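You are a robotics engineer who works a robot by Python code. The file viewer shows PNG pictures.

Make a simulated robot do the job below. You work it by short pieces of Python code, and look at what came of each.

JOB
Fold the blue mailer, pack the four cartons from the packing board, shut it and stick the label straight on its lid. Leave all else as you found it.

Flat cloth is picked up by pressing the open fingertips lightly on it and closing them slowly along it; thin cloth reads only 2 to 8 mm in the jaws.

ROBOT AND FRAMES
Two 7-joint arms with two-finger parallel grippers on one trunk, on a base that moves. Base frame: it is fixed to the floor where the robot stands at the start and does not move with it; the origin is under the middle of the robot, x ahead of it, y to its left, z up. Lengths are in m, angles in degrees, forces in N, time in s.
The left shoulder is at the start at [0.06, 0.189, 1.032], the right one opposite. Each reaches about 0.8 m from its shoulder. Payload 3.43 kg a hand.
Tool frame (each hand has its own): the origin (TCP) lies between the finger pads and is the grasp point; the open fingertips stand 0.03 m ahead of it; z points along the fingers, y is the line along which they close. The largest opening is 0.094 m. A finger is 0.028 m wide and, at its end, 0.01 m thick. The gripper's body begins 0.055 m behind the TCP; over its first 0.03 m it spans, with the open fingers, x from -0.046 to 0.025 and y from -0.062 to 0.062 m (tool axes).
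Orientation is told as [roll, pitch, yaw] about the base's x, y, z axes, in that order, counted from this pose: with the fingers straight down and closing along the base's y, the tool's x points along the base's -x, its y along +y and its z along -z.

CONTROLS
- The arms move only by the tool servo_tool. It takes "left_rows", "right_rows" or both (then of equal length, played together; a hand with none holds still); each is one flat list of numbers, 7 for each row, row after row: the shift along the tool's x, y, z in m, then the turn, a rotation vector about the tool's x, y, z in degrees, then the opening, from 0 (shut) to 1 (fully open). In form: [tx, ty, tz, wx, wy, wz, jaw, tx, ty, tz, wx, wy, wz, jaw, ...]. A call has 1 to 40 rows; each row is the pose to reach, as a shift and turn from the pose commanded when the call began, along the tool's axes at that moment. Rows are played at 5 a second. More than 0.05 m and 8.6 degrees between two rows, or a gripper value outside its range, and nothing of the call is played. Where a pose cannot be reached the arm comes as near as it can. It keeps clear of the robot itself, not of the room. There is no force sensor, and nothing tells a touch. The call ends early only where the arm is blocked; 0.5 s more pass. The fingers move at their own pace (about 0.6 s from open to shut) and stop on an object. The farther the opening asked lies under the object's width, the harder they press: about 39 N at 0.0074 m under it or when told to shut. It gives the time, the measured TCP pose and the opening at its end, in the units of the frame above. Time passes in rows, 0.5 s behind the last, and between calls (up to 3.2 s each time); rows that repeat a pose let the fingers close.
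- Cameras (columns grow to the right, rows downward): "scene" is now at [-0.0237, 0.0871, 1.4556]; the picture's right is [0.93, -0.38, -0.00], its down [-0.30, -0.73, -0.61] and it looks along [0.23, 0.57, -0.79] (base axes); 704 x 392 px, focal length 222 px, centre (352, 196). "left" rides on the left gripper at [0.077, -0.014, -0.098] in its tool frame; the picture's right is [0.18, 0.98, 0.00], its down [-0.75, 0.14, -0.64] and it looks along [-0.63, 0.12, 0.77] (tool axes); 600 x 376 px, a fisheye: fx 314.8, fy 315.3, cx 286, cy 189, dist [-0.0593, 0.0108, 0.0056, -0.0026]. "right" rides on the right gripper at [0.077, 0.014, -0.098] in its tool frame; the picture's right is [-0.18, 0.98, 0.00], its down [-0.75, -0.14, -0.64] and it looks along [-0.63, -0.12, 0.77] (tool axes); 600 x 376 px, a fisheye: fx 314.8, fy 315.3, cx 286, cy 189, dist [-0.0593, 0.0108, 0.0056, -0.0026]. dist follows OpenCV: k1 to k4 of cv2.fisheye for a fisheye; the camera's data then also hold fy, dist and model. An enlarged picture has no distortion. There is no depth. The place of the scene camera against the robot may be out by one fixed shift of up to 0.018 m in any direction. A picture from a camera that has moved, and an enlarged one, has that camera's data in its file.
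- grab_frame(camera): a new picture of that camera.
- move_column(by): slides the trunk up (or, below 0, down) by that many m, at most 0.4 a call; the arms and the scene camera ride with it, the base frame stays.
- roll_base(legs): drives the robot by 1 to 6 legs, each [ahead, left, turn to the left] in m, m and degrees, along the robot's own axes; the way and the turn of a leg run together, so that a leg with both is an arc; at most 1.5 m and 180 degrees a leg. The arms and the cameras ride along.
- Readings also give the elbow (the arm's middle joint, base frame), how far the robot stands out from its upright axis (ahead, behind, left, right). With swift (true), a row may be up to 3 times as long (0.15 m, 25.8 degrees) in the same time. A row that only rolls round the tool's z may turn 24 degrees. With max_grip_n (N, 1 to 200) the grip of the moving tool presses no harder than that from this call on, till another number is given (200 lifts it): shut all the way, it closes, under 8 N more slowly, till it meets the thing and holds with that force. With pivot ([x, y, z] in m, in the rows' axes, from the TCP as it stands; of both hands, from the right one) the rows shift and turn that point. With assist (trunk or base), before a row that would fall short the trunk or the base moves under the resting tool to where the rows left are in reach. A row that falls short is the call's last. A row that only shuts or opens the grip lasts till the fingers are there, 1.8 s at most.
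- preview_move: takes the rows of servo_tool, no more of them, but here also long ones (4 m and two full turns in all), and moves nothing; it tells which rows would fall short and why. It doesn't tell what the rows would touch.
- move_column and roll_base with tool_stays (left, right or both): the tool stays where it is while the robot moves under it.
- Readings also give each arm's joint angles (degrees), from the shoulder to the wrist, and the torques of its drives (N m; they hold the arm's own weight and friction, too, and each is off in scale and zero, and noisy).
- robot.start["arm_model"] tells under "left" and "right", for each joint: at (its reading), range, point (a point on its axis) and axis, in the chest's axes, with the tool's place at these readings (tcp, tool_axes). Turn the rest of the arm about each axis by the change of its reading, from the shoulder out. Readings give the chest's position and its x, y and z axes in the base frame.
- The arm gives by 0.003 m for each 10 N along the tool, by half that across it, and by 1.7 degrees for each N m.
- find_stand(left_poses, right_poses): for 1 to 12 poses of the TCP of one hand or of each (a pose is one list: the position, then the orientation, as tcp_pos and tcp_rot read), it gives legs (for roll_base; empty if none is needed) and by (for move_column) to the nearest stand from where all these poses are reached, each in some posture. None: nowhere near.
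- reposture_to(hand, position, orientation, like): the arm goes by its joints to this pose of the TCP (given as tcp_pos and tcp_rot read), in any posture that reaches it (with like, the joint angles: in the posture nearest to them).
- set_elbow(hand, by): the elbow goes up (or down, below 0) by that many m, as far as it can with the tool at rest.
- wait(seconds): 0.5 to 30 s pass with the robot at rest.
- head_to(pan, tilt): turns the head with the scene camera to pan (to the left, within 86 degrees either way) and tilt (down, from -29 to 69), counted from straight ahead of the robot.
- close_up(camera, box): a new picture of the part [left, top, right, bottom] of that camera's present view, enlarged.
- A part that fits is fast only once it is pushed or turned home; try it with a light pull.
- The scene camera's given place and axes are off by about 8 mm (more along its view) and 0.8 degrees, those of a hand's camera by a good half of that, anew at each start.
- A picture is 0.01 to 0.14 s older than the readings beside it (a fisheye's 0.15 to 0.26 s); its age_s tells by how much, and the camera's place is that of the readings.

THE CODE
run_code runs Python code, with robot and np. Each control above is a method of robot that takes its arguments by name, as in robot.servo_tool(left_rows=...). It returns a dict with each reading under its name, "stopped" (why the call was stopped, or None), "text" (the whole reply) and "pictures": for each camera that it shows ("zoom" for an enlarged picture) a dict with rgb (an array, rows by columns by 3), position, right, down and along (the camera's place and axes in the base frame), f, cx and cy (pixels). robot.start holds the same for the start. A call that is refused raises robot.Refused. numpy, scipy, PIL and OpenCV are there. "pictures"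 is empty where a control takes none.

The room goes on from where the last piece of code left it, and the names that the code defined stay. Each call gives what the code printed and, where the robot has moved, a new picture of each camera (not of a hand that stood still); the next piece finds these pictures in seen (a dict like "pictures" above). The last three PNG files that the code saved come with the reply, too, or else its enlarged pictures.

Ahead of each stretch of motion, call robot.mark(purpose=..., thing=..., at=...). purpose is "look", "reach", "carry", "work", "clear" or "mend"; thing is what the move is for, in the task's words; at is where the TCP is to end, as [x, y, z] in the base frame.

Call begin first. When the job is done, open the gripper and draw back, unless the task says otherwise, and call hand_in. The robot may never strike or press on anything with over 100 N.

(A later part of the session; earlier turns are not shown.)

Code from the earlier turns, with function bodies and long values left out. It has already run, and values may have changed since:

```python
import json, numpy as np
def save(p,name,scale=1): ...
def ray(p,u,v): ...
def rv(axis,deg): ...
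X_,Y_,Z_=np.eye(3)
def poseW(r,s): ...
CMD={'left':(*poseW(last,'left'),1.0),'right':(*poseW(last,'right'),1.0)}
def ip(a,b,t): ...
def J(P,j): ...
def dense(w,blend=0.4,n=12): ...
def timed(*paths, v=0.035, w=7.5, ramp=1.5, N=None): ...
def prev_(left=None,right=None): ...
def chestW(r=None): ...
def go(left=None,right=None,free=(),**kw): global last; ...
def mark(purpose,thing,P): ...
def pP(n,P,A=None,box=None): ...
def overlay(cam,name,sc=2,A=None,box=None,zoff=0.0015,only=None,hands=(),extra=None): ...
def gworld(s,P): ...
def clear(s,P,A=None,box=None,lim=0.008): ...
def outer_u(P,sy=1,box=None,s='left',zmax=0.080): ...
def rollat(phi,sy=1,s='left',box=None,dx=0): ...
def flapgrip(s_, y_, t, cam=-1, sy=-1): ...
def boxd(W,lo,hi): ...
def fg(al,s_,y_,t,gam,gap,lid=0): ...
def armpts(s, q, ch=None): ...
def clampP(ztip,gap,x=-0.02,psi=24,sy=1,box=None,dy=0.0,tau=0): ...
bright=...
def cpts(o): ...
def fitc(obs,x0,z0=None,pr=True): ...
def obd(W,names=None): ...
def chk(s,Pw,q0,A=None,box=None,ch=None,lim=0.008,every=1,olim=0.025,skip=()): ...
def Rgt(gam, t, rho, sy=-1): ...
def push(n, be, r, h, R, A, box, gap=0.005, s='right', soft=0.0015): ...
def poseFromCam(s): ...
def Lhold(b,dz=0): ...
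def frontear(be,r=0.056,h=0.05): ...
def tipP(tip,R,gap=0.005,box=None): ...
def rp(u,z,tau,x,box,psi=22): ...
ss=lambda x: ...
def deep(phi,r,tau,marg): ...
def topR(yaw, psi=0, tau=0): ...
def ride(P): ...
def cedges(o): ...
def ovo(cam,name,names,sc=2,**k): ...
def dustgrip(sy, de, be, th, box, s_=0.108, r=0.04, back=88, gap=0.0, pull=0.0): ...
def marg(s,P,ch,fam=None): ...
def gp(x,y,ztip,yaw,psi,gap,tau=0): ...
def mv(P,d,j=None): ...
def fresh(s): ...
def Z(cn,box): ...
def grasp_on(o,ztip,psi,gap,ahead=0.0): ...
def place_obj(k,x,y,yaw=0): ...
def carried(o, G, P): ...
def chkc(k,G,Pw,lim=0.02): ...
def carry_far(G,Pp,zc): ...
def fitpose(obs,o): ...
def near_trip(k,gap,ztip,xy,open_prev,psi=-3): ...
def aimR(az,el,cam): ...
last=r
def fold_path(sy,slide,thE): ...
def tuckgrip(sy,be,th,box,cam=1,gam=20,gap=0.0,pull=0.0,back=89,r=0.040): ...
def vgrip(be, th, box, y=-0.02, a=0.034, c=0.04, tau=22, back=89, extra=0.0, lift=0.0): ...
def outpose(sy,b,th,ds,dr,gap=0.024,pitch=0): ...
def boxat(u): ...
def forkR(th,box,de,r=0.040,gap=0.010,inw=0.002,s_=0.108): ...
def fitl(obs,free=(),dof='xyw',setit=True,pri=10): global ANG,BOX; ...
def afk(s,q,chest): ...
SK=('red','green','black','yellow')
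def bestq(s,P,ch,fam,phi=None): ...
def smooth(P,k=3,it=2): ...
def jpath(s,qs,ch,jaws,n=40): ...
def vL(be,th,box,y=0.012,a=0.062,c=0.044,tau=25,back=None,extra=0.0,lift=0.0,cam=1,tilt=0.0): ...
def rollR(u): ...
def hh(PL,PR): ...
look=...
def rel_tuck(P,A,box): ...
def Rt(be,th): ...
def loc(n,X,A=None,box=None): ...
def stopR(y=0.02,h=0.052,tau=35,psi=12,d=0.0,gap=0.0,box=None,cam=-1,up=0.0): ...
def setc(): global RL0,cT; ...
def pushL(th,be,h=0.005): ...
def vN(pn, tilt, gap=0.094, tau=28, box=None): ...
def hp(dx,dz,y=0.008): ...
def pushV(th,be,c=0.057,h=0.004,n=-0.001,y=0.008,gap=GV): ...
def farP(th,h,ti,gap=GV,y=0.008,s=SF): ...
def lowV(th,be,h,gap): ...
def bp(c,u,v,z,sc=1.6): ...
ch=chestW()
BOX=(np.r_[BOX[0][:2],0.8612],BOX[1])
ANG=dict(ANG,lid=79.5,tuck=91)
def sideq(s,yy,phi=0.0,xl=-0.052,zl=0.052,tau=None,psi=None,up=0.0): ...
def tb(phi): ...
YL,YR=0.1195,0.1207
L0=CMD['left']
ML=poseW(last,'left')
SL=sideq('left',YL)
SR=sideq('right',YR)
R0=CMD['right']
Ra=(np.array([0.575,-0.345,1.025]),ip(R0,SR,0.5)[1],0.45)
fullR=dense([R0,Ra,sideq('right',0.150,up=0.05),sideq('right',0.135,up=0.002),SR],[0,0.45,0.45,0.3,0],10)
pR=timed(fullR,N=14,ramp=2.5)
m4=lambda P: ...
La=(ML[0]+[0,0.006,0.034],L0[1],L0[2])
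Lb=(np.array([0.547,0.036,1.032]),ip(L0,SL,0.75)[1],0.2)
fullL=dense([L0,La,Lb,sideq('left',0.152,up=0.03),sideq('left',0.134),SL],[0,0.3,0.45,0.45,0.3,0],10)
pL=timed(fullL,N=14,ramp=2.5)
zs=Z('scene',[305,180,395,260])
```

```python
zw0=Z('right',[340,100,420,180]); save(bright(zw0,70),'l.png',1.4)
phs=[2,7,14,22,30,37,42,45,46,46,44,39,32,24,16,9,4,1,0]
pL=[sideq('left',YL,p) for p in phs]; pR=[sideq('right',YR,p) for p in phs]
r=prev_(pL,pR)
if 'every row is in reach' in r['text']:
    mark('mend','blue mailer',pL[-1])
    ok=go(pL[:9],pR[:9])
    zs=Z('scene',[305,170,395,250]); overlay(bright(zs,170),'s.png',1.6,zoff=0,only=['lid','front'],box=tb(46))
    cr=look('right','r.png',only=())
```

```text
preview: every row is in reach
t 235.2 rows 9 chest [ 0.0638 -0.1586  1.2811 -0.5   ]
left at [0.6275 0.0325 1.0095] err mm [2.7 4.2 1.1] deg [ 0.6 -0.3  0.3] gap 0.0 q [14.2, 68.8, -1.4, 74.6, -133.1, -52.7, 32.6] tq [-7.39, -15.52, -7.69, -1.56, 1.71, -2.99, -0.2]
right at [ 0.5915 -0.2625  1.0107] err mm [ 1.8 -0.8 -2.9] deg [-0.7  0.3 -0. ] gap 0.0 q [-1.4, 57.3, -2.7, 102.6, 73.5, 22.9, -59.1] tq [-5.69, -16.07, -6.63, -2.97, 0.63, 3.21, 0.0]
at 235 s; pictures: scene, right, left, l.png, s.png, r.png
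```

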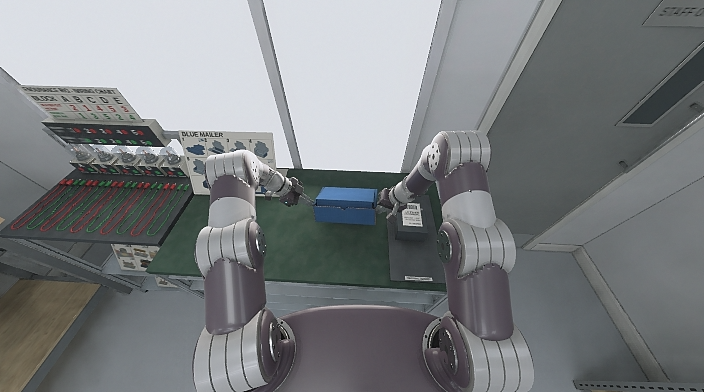

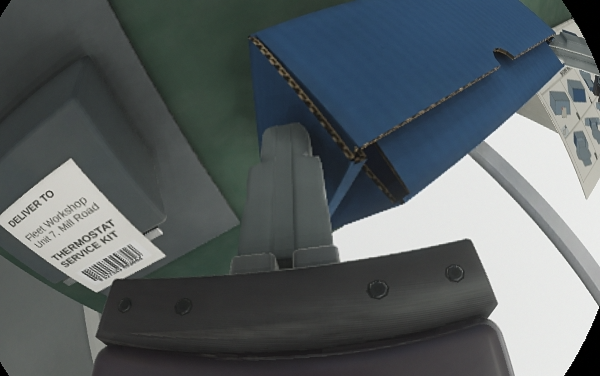

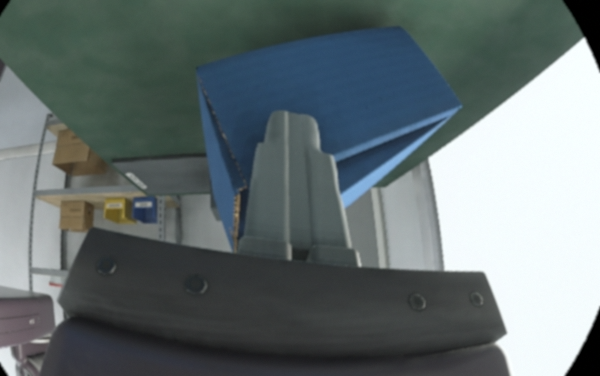

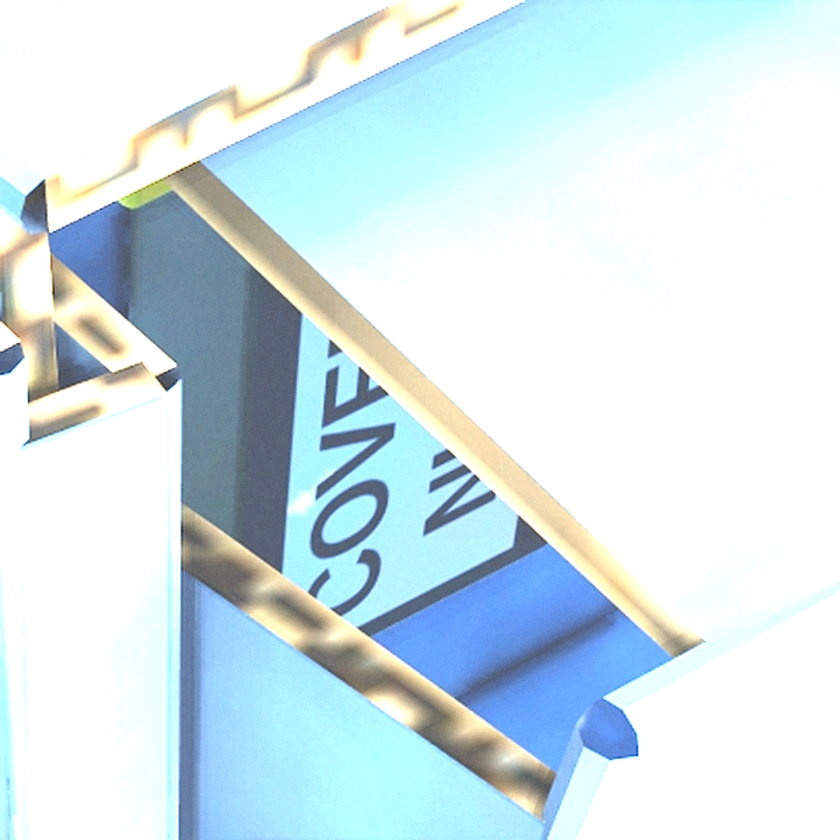

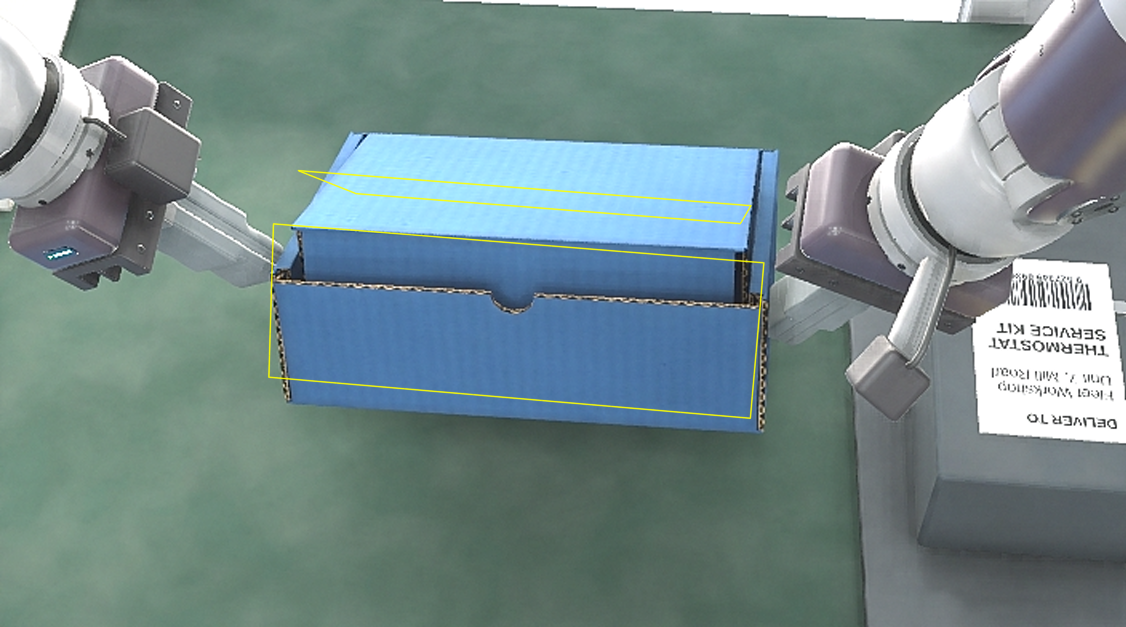

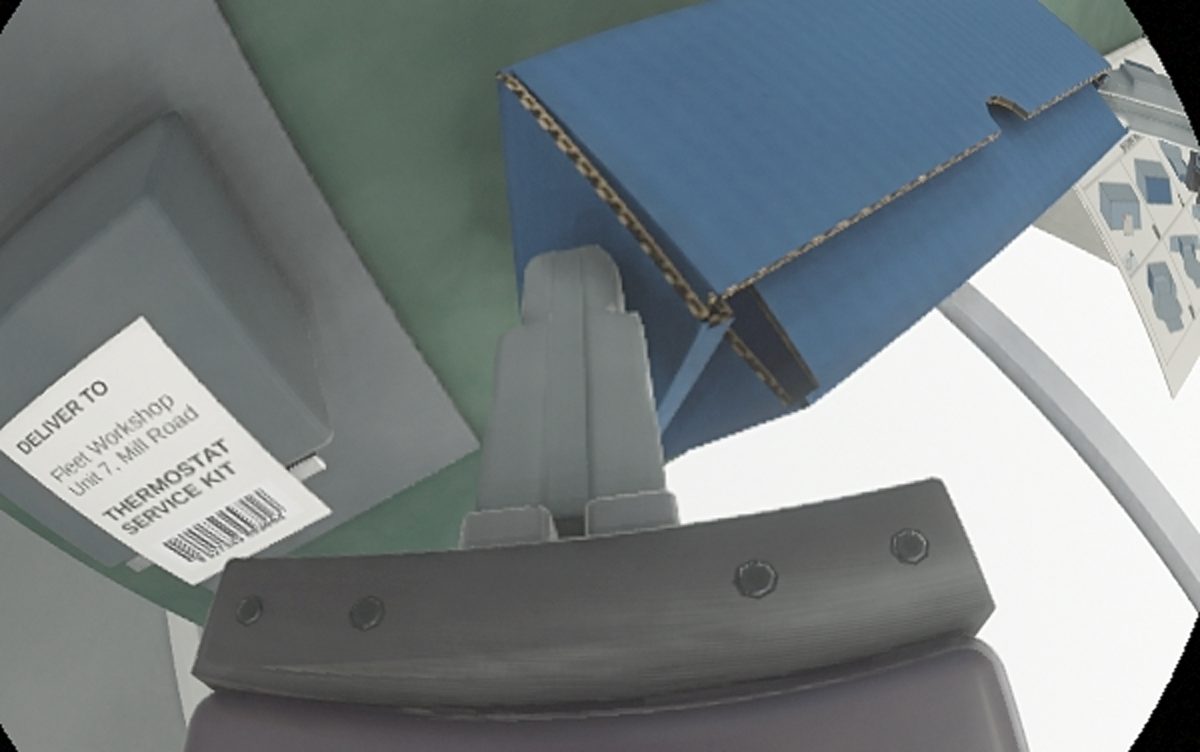

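```python
cl=look('left','l.png',only=())
BF=BOX
obs=[(zs,1.6,367,134,'lid',(0.159,0.1118,-0.0015)),(zs,1.6,757,150,'lid',(0.159,-0.1118,-0.0015)),(zs,1.6,294,226,'lid',(0.3121,0.1118,-0.001)),(zs,1.6,747,251,'lid',(0.3121,-0.1118,-0.001)),
(zs,1.6,279,281,'front',(-0.157,0.1198,0)),(zs,1.6,760,306,'front',(-0.157,-0.1198,0)),(zs,1.6,291,402,'front',(-0.0788,0.1198,-0.001)),(zs,1.6,758,431,'front',(-0.0788,-0.1198,-0.001)),
(cr,2,510,76,'front',(-0.0788,-0.1198,-0.001)),(cr,2,716,296,'front',(-0.157,-0.1198,0)),(cr,2,808,403,'lid',(0.3121,-0.1118,-0.001)),(cr,2,1125,130,'lid',(0.3121,0.1118,-0.001)),
(cl,1,197,69,'outL',(-0.0805,0.1228,-0.001)),(cl,1,401,27,'outL',(0.0805,0.1228,-0.001)),(cl,1,461,107,'outL',(0.0805,0.2008,-0.001))]
BOX=tb(25); _b,_A=fitl(obs,('lid',),'xywzrp',setit=False,pri=100); BOX=BF
print('rear foot',_b[0]+_b[1]@[0.0803,0,-0.0012])
for s,c in(('left',[-0.014,0,0.03]),('right',[0,0.012,0.03])):
    M=poseW(last,s); print(s,(M[0]+M[1]@c-_b[0])@_b[1])
```

```text
box [ 0.6397 -0.1304  0.9101] rpy [-4.2 22.3 -8.7] {'lid': 80.7} res mm [2.4 1.9 1.1 0.7 1.6 0.4 2.  1.1 2.4 0.4 1.6 1.5 0.7 0.6 2.4]
rear foot [ 0.7127 -0.1416  0.8785]
left [-0.0614  0.1258  0.0736]
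right [-0.0508 -0.119   0.0557]
at 235 s; pictures: l.png
```

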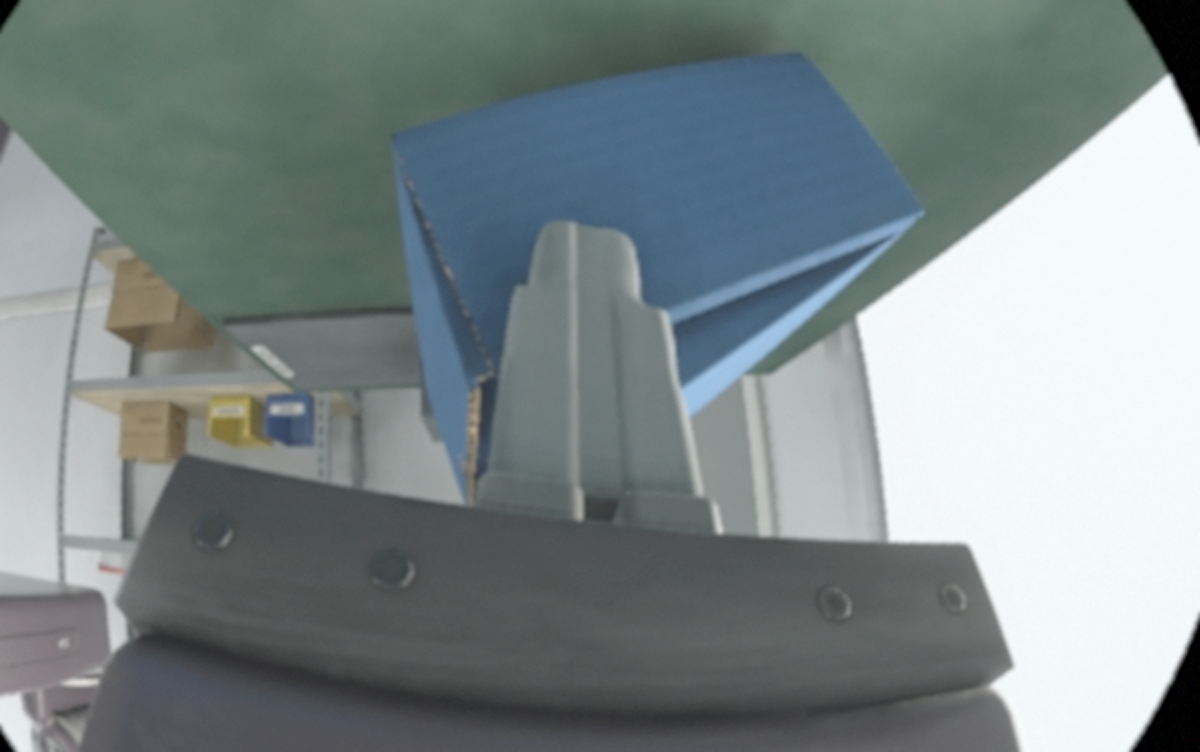

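```python
phs=[44,40,34,27,20,13,8,4,1.5,0]
pL=[sideq('left',YL,p,xl=-0.052-0.008*(1-p/46),up=-0.006*np.sin(np.pi*p/46)) for p in phs]; pR=[sideq('right',YR,p) for p in phs]
mark('mend','blue mailer',pL[-1])
ok=go(pL,pR)
zw1=Z('right',[340,100,420,180]); save(bright(zw1,70),'l.png',1.4)
zs=Z('scene',[305,180,395,260]); overlay(bright(zs,170),'s.png',1.6,zoff=0,only=['lid','front'])
cr=look('right','r.png')
```

```text
t 237.5 rows 10 chest [ 0.061  -0.1589  1.282  -0.5   ]
left at [0.5403 0.042  0.9302] err mm [1.6 4.2 0.7] deg [ 0.6 -0.4  0.3] gap 0.0 q [18.2, 67.3, 9.6, 86.0, -119.7, -41.6, 8.1] tq [-6.08, -12.42, -4.86, 0.28, 0.41, -3.39, -0.09]
right at [ 0.5144 -0.2542  0.9359] err mm [ 2.9 -1.1  1.2] deg [-0.6  0.1 -0.2] gap 0.0 q [-2.9, 54.2, 19.5, 102.4, 119.9, 25.1, -107.6] tq [-5.21, -9.7, -3.31, -0.01, -0.64, 2.58, -0.05]
at 238 s; pictures: scene, right, left, l.png, s.png, r.png
```

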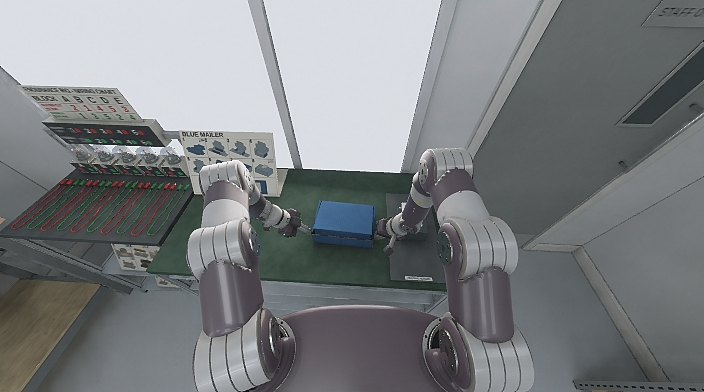

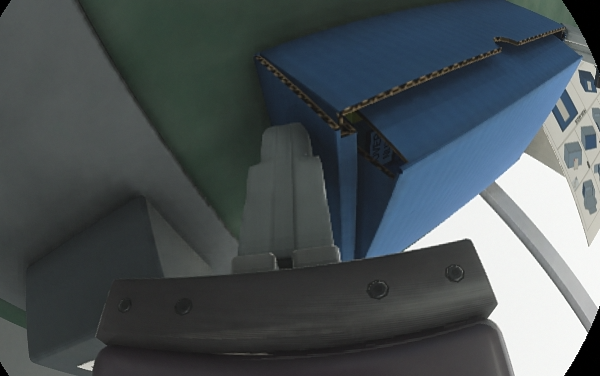

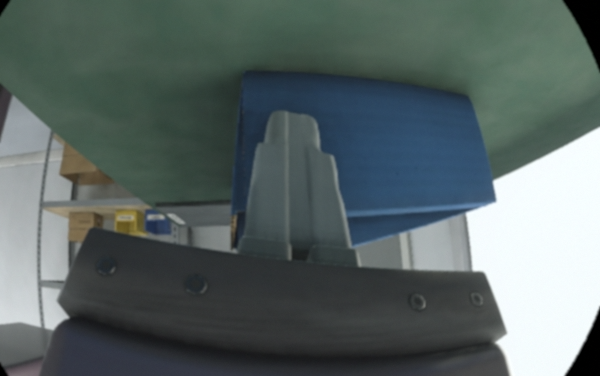

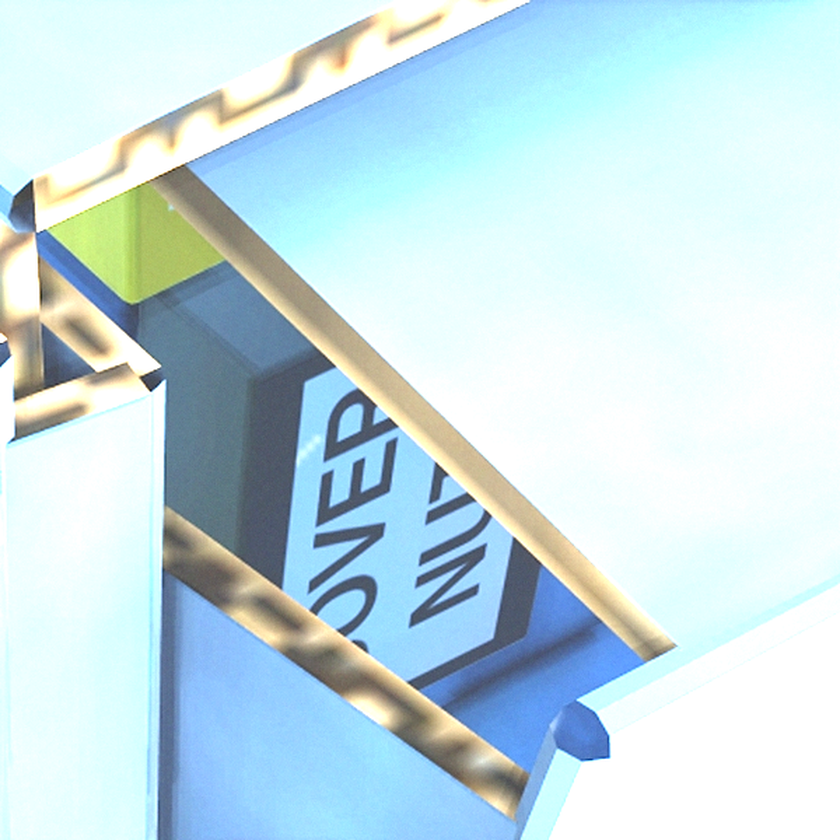

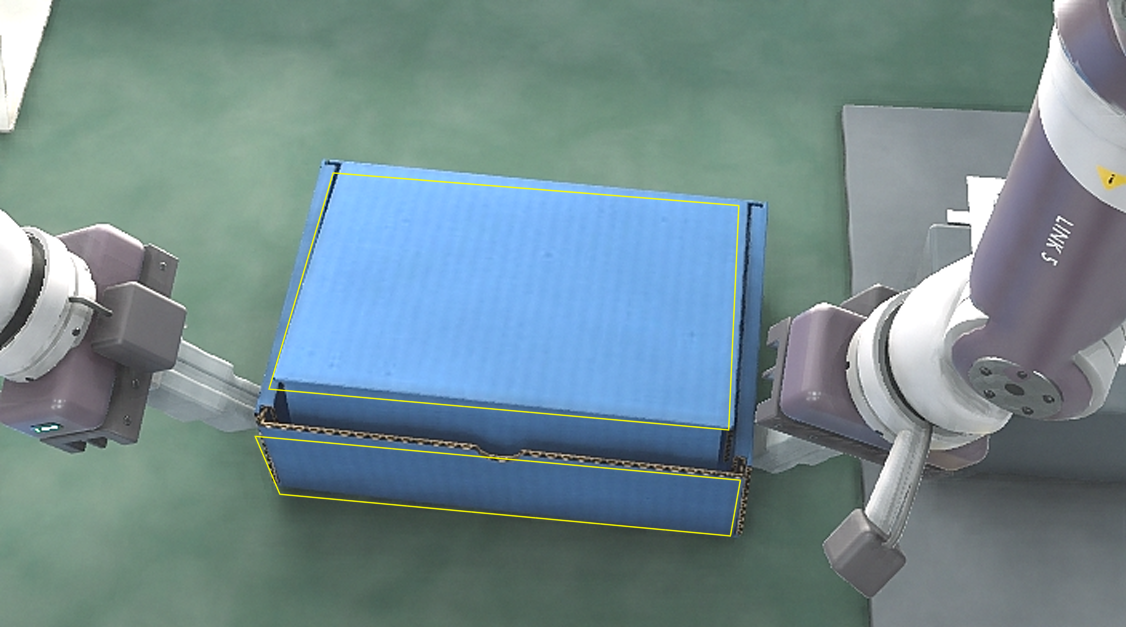

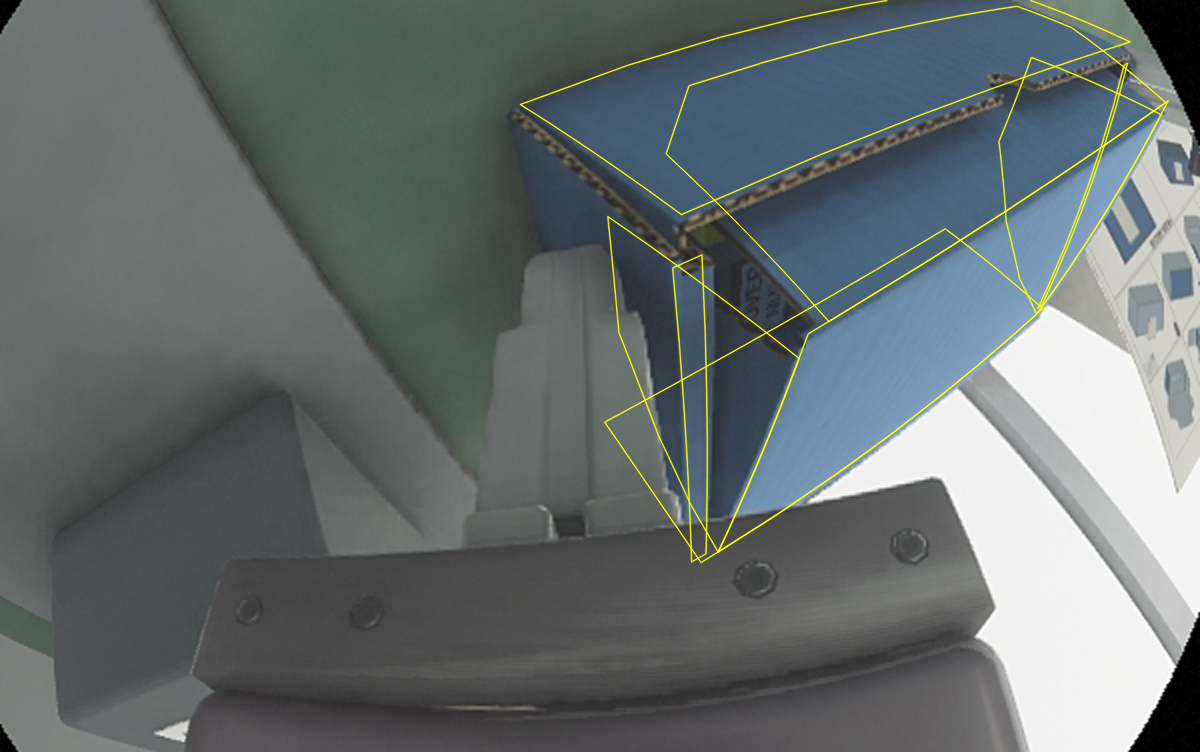

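```python
obs=[(zs,1.6,341,161,'lid',(0.159,0.1118,-0.0015)),(zs,1.6,746,200,'lid',(0.159,-0.1118,-0.0015)),(zs,1.6,273,379,'lid',(0.3121,0.1118,-0.001)),(zs,1.6,735,428,'lid',(0.3121,-0.1118,-0.001)),
(zs,1.6,259,423,'front',(-0.157,0.1198,0)),(zs,1.6,744,476,'front',(-0.157,-0.1198,0)),(zs,1.6,282,486,'front',(-0.0788,0.1198,-0.001)),(zs,1.6,736,536,'front',(-0.0788,-0.1198,-0.001)),
(cr,2,518,112,'front',(-0.0788,-0.1198,-0.001)),(cr,2,684,226,'front',(-0.157,-0.1198,0)),(cr,2,803,339,'lid',(0.3121,-0.1118,-0.001)),(cr,2,1163,112,'lid',(0.3121,0.1118,-0.001))]
_b,_A=fitl(obs,('lid','front'),'xyw',setit=True,pri=100)
# the corner gap: refer the camera to the box by the lid's corner and the wall's corner
for z,pts,lc,wc in((zw0,dict(yellow=(127,207,0.0144),blackfar=(460,588,0.0162),backfoot=(540,655,0.0015)),(608,728),(38,205)),(zw1,dict(yellow=(135,302,0.0144),blackfar=(470,661,0.0162),backfoot=(520,665,0.0015)),(580,728),(26,205))):
    for k,(u,v,h) in pts.items():
        o,d=ray(z,u/1.4,v/1.4); p=o+d*(BOX[0][2]+h-o[2])/d[2]; print(k,((p-BOX[0])@BOX[1]).round(4))
    print()
```

```text
box [ 0.5887 -0.1194  0.8612] rpy [ 0.   0.  -7.3] {'lid': 80.1, 'front': 84.5} res mm [1.  0.5 0.4 2.1 0.5 0.9 0.9 2.1 1.3 1.2 0.8 0.2]
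yellow [-0.0233 -0.0702  0.0144]
blackfar [ 0.0362 -0.0352  0.0162]
backfoot [ 0.075  -0.0087  0.0015]

yellow [-0.0116 -0.0695  0.0144]
blackfar [ 0.0511 -0.0325  0.0162]
backfoot [ 0.0788 -0.011   0.0015]
at 238 s; pictures: none, as the robot has not moved
```

```python
ex,ey=BOX[1][:,0],BOX[1][:,1]; TH=ANG['lid']; BKw=ANG['back']
def pressL(tha,h=0.0015,s=0.132,y=0.035,tau=32,tilt=8,up=0.0):
    p=pP('lid',[0.159+s,y,-h],dict(ANG,lid=tha-(BKw-90)))+[0,0,up]; return vN(p,tilt,0.0,tau)
L0=CMD['left']; R0=CMD['right']
La=(L0[0]+0.016*ey+[0,0,0.008],L0[1],0); Lb=(L0[0]+0.018*ey+[0,0,0.085],L0[1],0)
Lc=pressL(81.7,up=0.032); Ld=pressL(81.7,up=0.002); Le=pressL(86.5)
pL=timed(dense([L0,La,Lb,Lc,Ld],[0,0.3,0.45,0.45,0],10),v=0.03,ramp=1.3)+[ip(Ld,Le,0.55),Le]
Ra=(R0[0]-0.012*ey,R0[1],0); pR=[ip(R0,Ra,0.5),Ra]
chk('left',m4(pL),last['left_joint angles'],ANG,BOX,lim=0.014,skip=SK)
r=prev_(pL,pR)
if 'every row is in reach' in r['text']:
    mark('work','lid of the blue mailer',Le)
    ok=go(pL,pR); ANG=dict(ANG,lid=86.5-(BKw-90))
    cl=look('left','l.png'); cr=look('right','r.png')
```

```text
reach 11 of 11
0 [0.54  0.048 0.934] 0.04 [19, 67, 11, 85, -122, -43, 9] f+/feL:9.7 f+/outL:6.7 f+/inL:13.1 f-/front:11.0 f-/feL:9.4 f-/outL:6.4 f-/inL:12.9 
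1 [0.541 0.054 0.962] 0.04 [20, 62, 11, 87, -124, -44, 12] f-/outL:13.6 f-/spL:13.7 
2 [0.541 0.053 0.991] 0.04 [20, 57, 11, 89, -126, -45, 14]  
3 [0.54  0.034 1.011] 0.04 [17, 56, 6, 96, -125, -44, 15]  
4 [0.539 0.006 1.018] 0.04 [13, 51, 12, 95, -123, -43, 17]  
5 [ 0.538 -0.023  1.021] 0.04 [9, 47, 17, 94, -121, -41, 19]  
6 [ 0.537 -0.052  1.021] 0.04 [5, 45, 19, 93, -119, -39, 21]  
7 [ 0.536 -0.072  1.007] 0.04 [2, 49, 16, 95, -115, -37, 20] f+/lid:12.6 f-/lid:8.7 f-/tuck:11.4 
8 [ 0.536 -0.072  0.995] 0.04 [2, 48, 22, 90, -115, -37, 20] f+/lid:1.5 f-/lid:-1.3 f-/tuck:7.5 
9 [ 0.535 -0.071  0.988] 0.04 [2, 47, 26, 87, -115, -37, 20] f+/lid:-1.4 f-/lid:-1.5 f-/tuck:5.8 
10 [ 0.535 -0.071  0.982] 0.04 [2, 47, 29, 84, -115, -37, 20] f+/lid:-1.5 f-/lid:-1.4 f-/tuck:4.4 
preview: every row is in reach
t 240.9 rows 11 chest [ 0.0613 -0.1595  1.2817 -0.5   ]
left at [ 0.535  -0.0721  0.9831] err mm [ 0.2 -0.6  0.7] deg [-0.1  0.1 -0. ] gap 0.0 q [1.6, 55.0, 11.8, 95.7, -111.8, -35.8, 16.0] tq [0.32, -13.56, -6.93, -1.38, -0.07, -0.53, -0.01]
right at [ 0.5104 -0.2644  0.933 ] err mm [ 0.4  0.6 -1.7] deg [0.1 0.  0.2] gap 0.0 q [-1.2, 53.9, 20.4, 102.8, 119.0, 26.2, -108.8] tq [-0.01, -12.32, -4.97, -1.04, -0.14, 0.55, 0.0]
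at 241 s; pictures: scene, right, left, l.png, r.png
```

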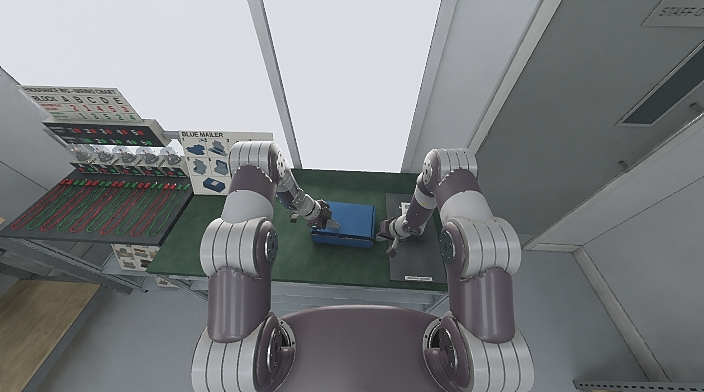

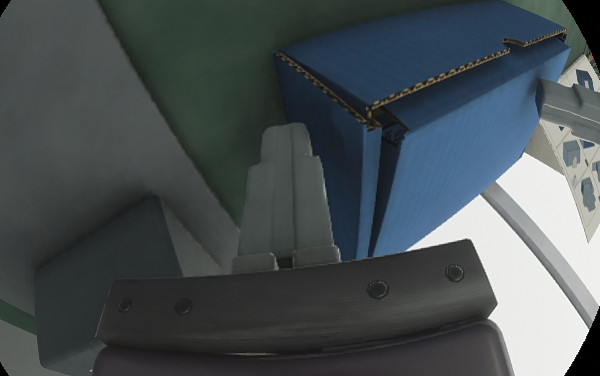

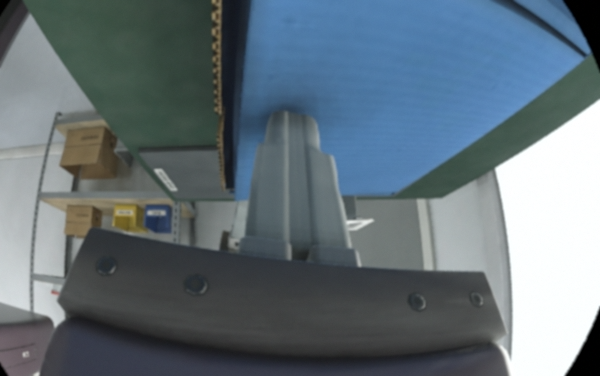

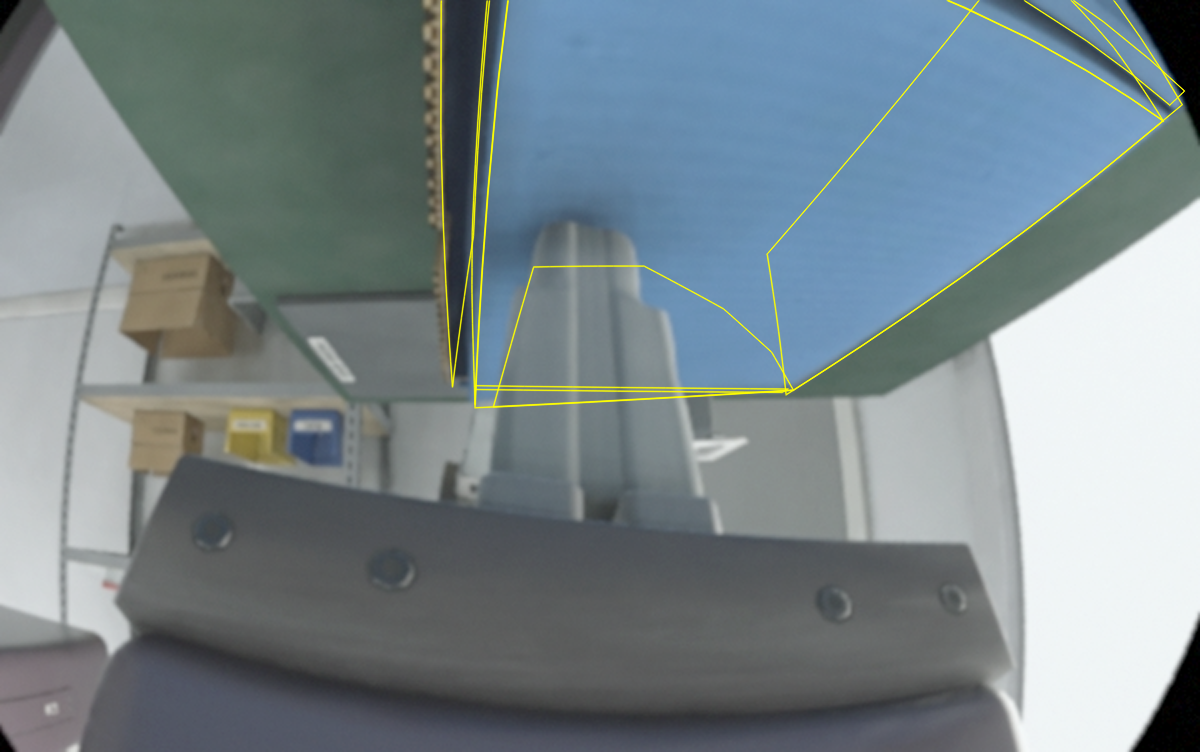

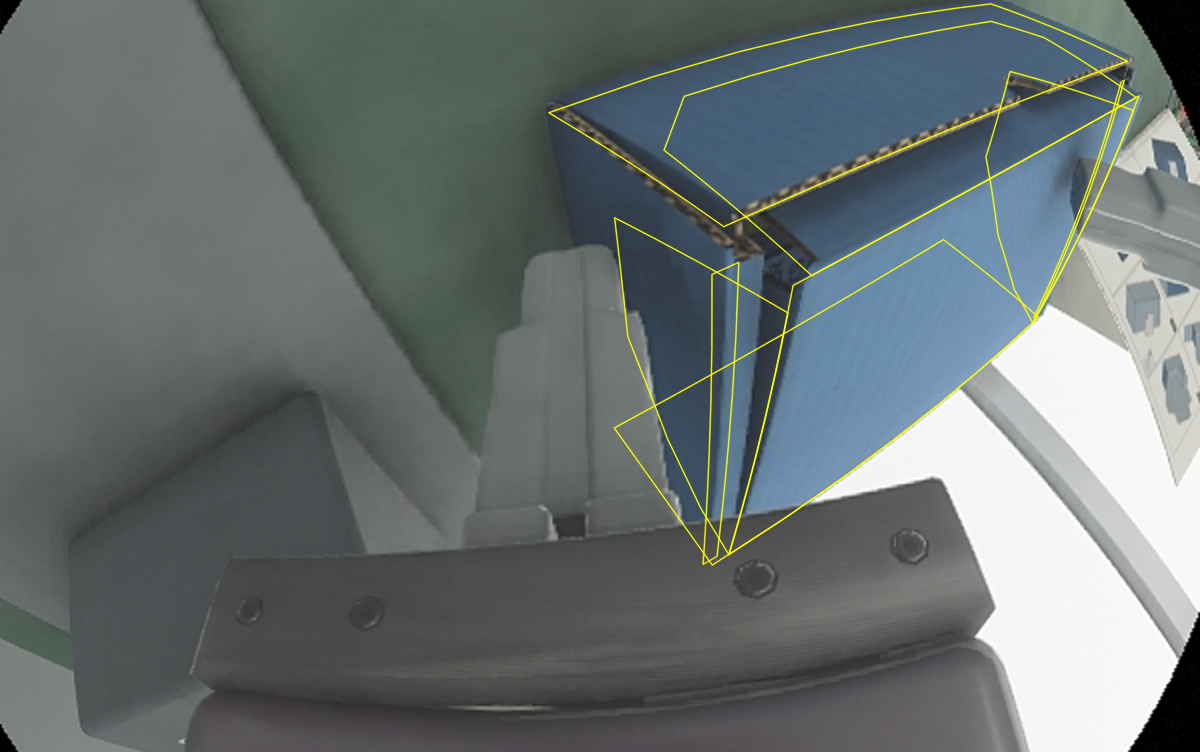

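```python
pL=[pressL(t) for t in(88,90,91.5,92.3)]
R0=CMD['right']; HOV=gp(0.653,-0.399,0.960,-5.3,4.5,0.094)
Ra=(R0[0]+np.array([0.004,-0.022,0.062]),ip(R0,HOV,0.15)[1],0.1); Rb=(np.array([0.60,-0.37,1.022]),ip(R0,HOV,0.7)[1],0.8); Rc=(HOV[0]+[-0.002,0,0.018],HOV[1],1.0)
pR=timed(dense([R0,Ra,Rb,Rc,HOV],[0,0.4,0.45,0.4,0],10),v=0.032,ramp=1.5); print(len(pR))
chk('right',m4(pR),last['right_joint angles'],ANG,BOX,lim=0.014,skip=SK,olim=0.03)
r=prev_(pL,pR)
if 'every row is in reach' in r['text']:
    mark('work','lid of the blue mailer',pL[-1])
    ok=go(pL,pR); ANG=dict(ANG,lid=92-(BKw-90),tuck=85)
    cl=look('left','l.png'); cr=look('right','r.png',only=('lid','spR'))
    zs=Z('scene',[305,180,435,260]); save(zs,'s.png',2)
```

```text
10
reach 10 of 10
0 [ 0.511 -0.268  0.944] 0.04 [-1, 47, 31, 97, 112, 24, -102] f+/feR:12.3 f+/outR:9.3 
1 [ 0.512 -0.278  0.971] 0.06 [0, 40, 33, 97, 102, 21, -92]  
2 [ 0.522 -0.293  0.993] 0.16 [1, 34, 36, 93, 81, 19, -71]  
3 [ 0.541 -0.313  1.004] 0.32 [2, 38, 28, 94, 61, 18, -54]  f-~disp:25
4 [ 0.561 -0.333  1.011] 0.49 [3, 44, 18, 94, 43, 20, -37]  f-~label:30
5 [ 0.583 -0.352  1.016] 0.65 [4, 44, 20, 85, 25, 24, -21]  
6 [ 0.605 -0.371  1.018] 0.8 [5, 47, 22, 76, 13, 30, -10]  
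7 [ 0.629 -0.387  1.014] 0.92 [5, 51, 22, 65, 5, 37, -4]  
8 [ 0.65  -0.399  1.   ] 1.0 [5, 59, 18, 57, 0, 42, 0]  f+~disp:27 f+~label:27 f-~disp:27 f-~label:27
9 [ 0.651 -0.399  0.99 ] 1.0 [5, 60, 20, 54, 0, 42, 0]  f+~disp:18 f+~label:18 f-~disp:18 f-~label:18
preview: every row is in reach
t 243.2 rows 10 chest [ 0.0602 -0.1594  1.282  -0.5   ]
left at [ 0.5363 -0.0726  0.9691] err mm [ 1.7 -1.2  0. ] deg [-0.1  0.3  0.1] gap 0.0 q [1.7, 57.1, 12.2, 94.0, -111.0, -35.6, 15.1] tq [0.47, -13.01, -7.18, -2.65, 0.28, 0.03, -0.2]
right at [ 0.6501 -0.3985  0.9904] err mm [-0.6  0.3  0.5] deg [ 0.3  0.2 -0.1] gap 0.094 q [5.1, 74.8, -14.3, 76.7, 0.4, 38.3, -0.3] tq [-0.26, -17.03, -6.29, -2.59, -0.08, -0.19, -0.06]
at 243 s; pictures: scene, right, left, l.png, r.png, s.png
```

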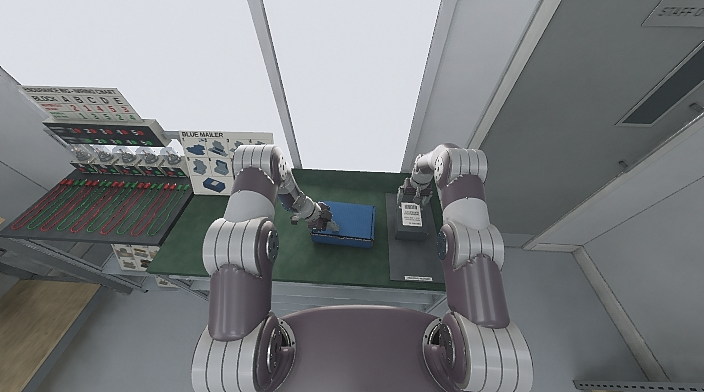

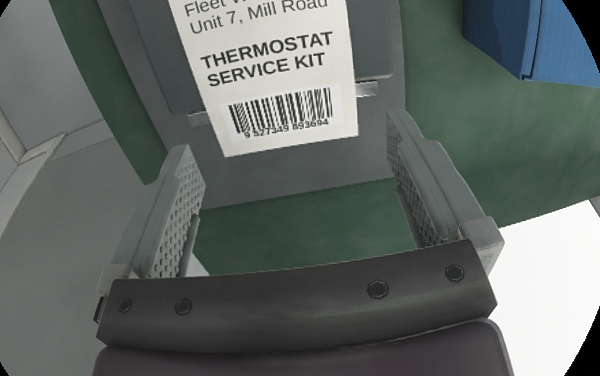

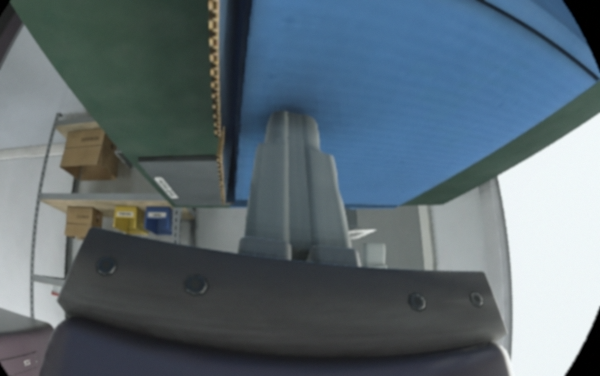

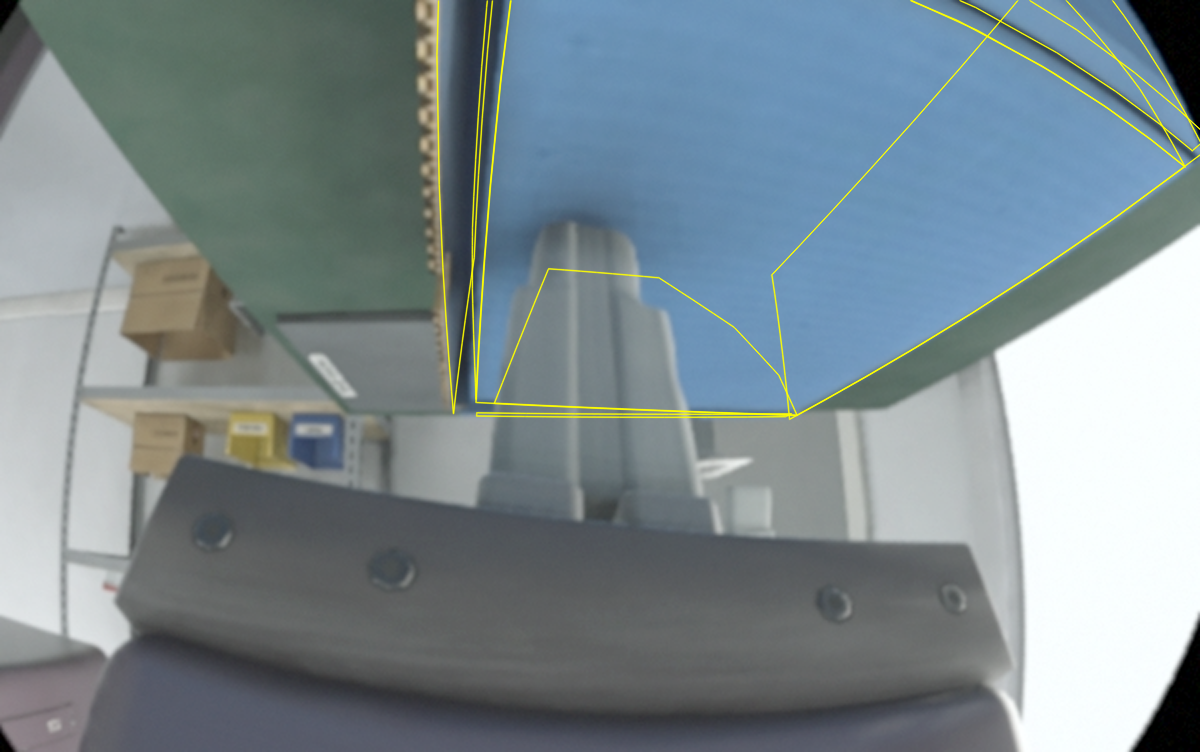

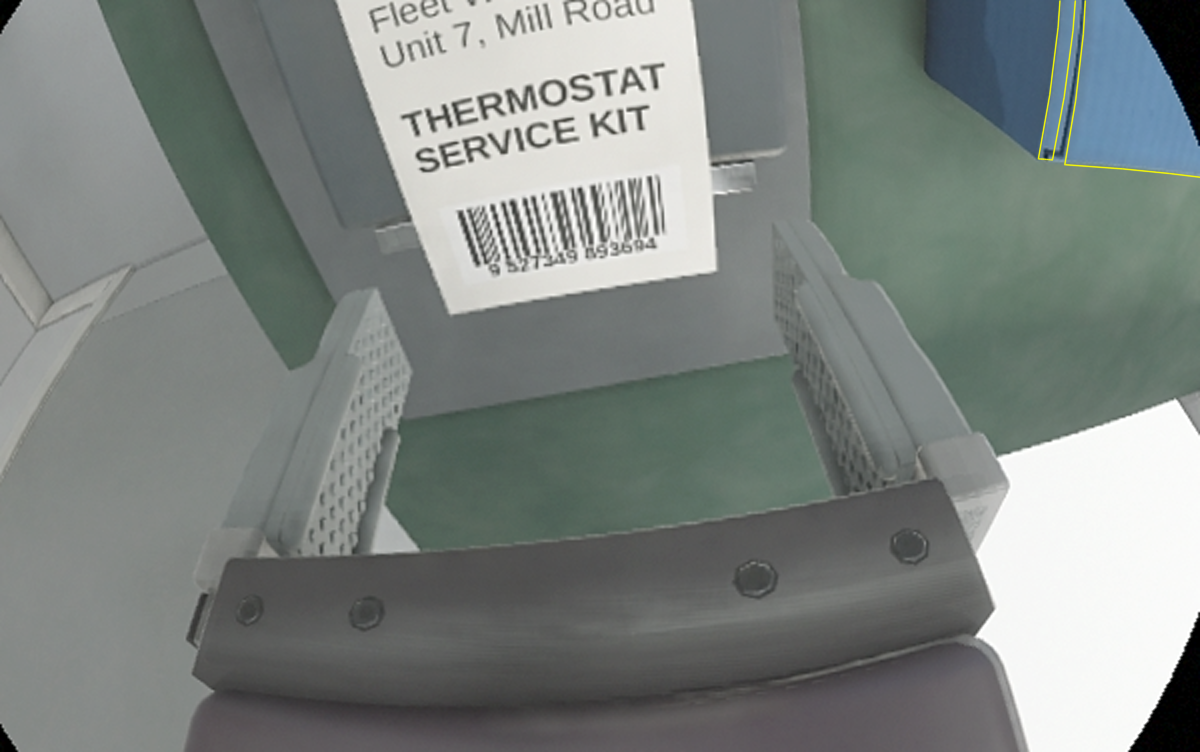

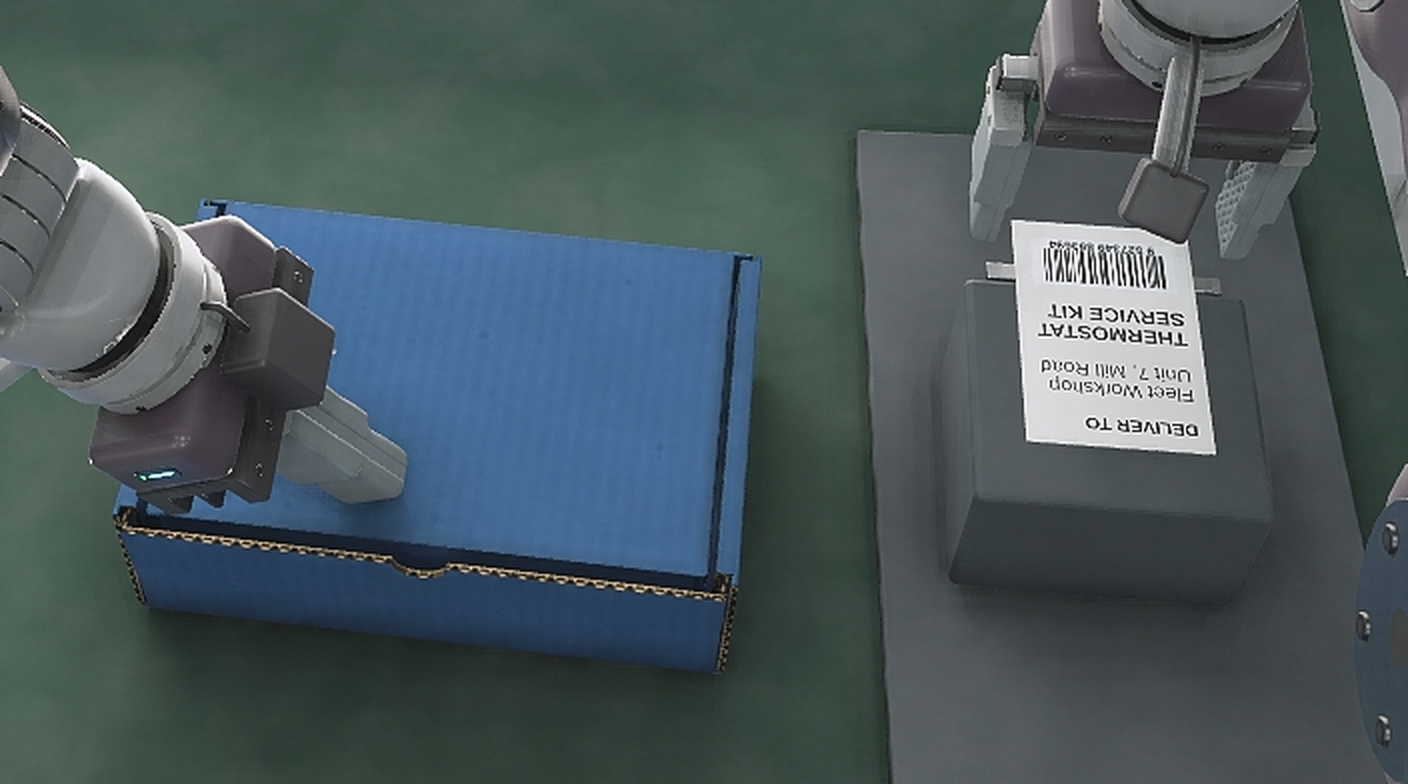

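```python
zr=Z('right',[170,60,400,200]); save(zr,'r.png',2)
zq=Z('scene',[395,190,432,230]); save(zq,'s.png',2)
zl=Z('left',[335,215,400,265]); save(zl,'l.png',1.5)
```

```text
at 243 s; pictures: r.png, s.png, l.png
```

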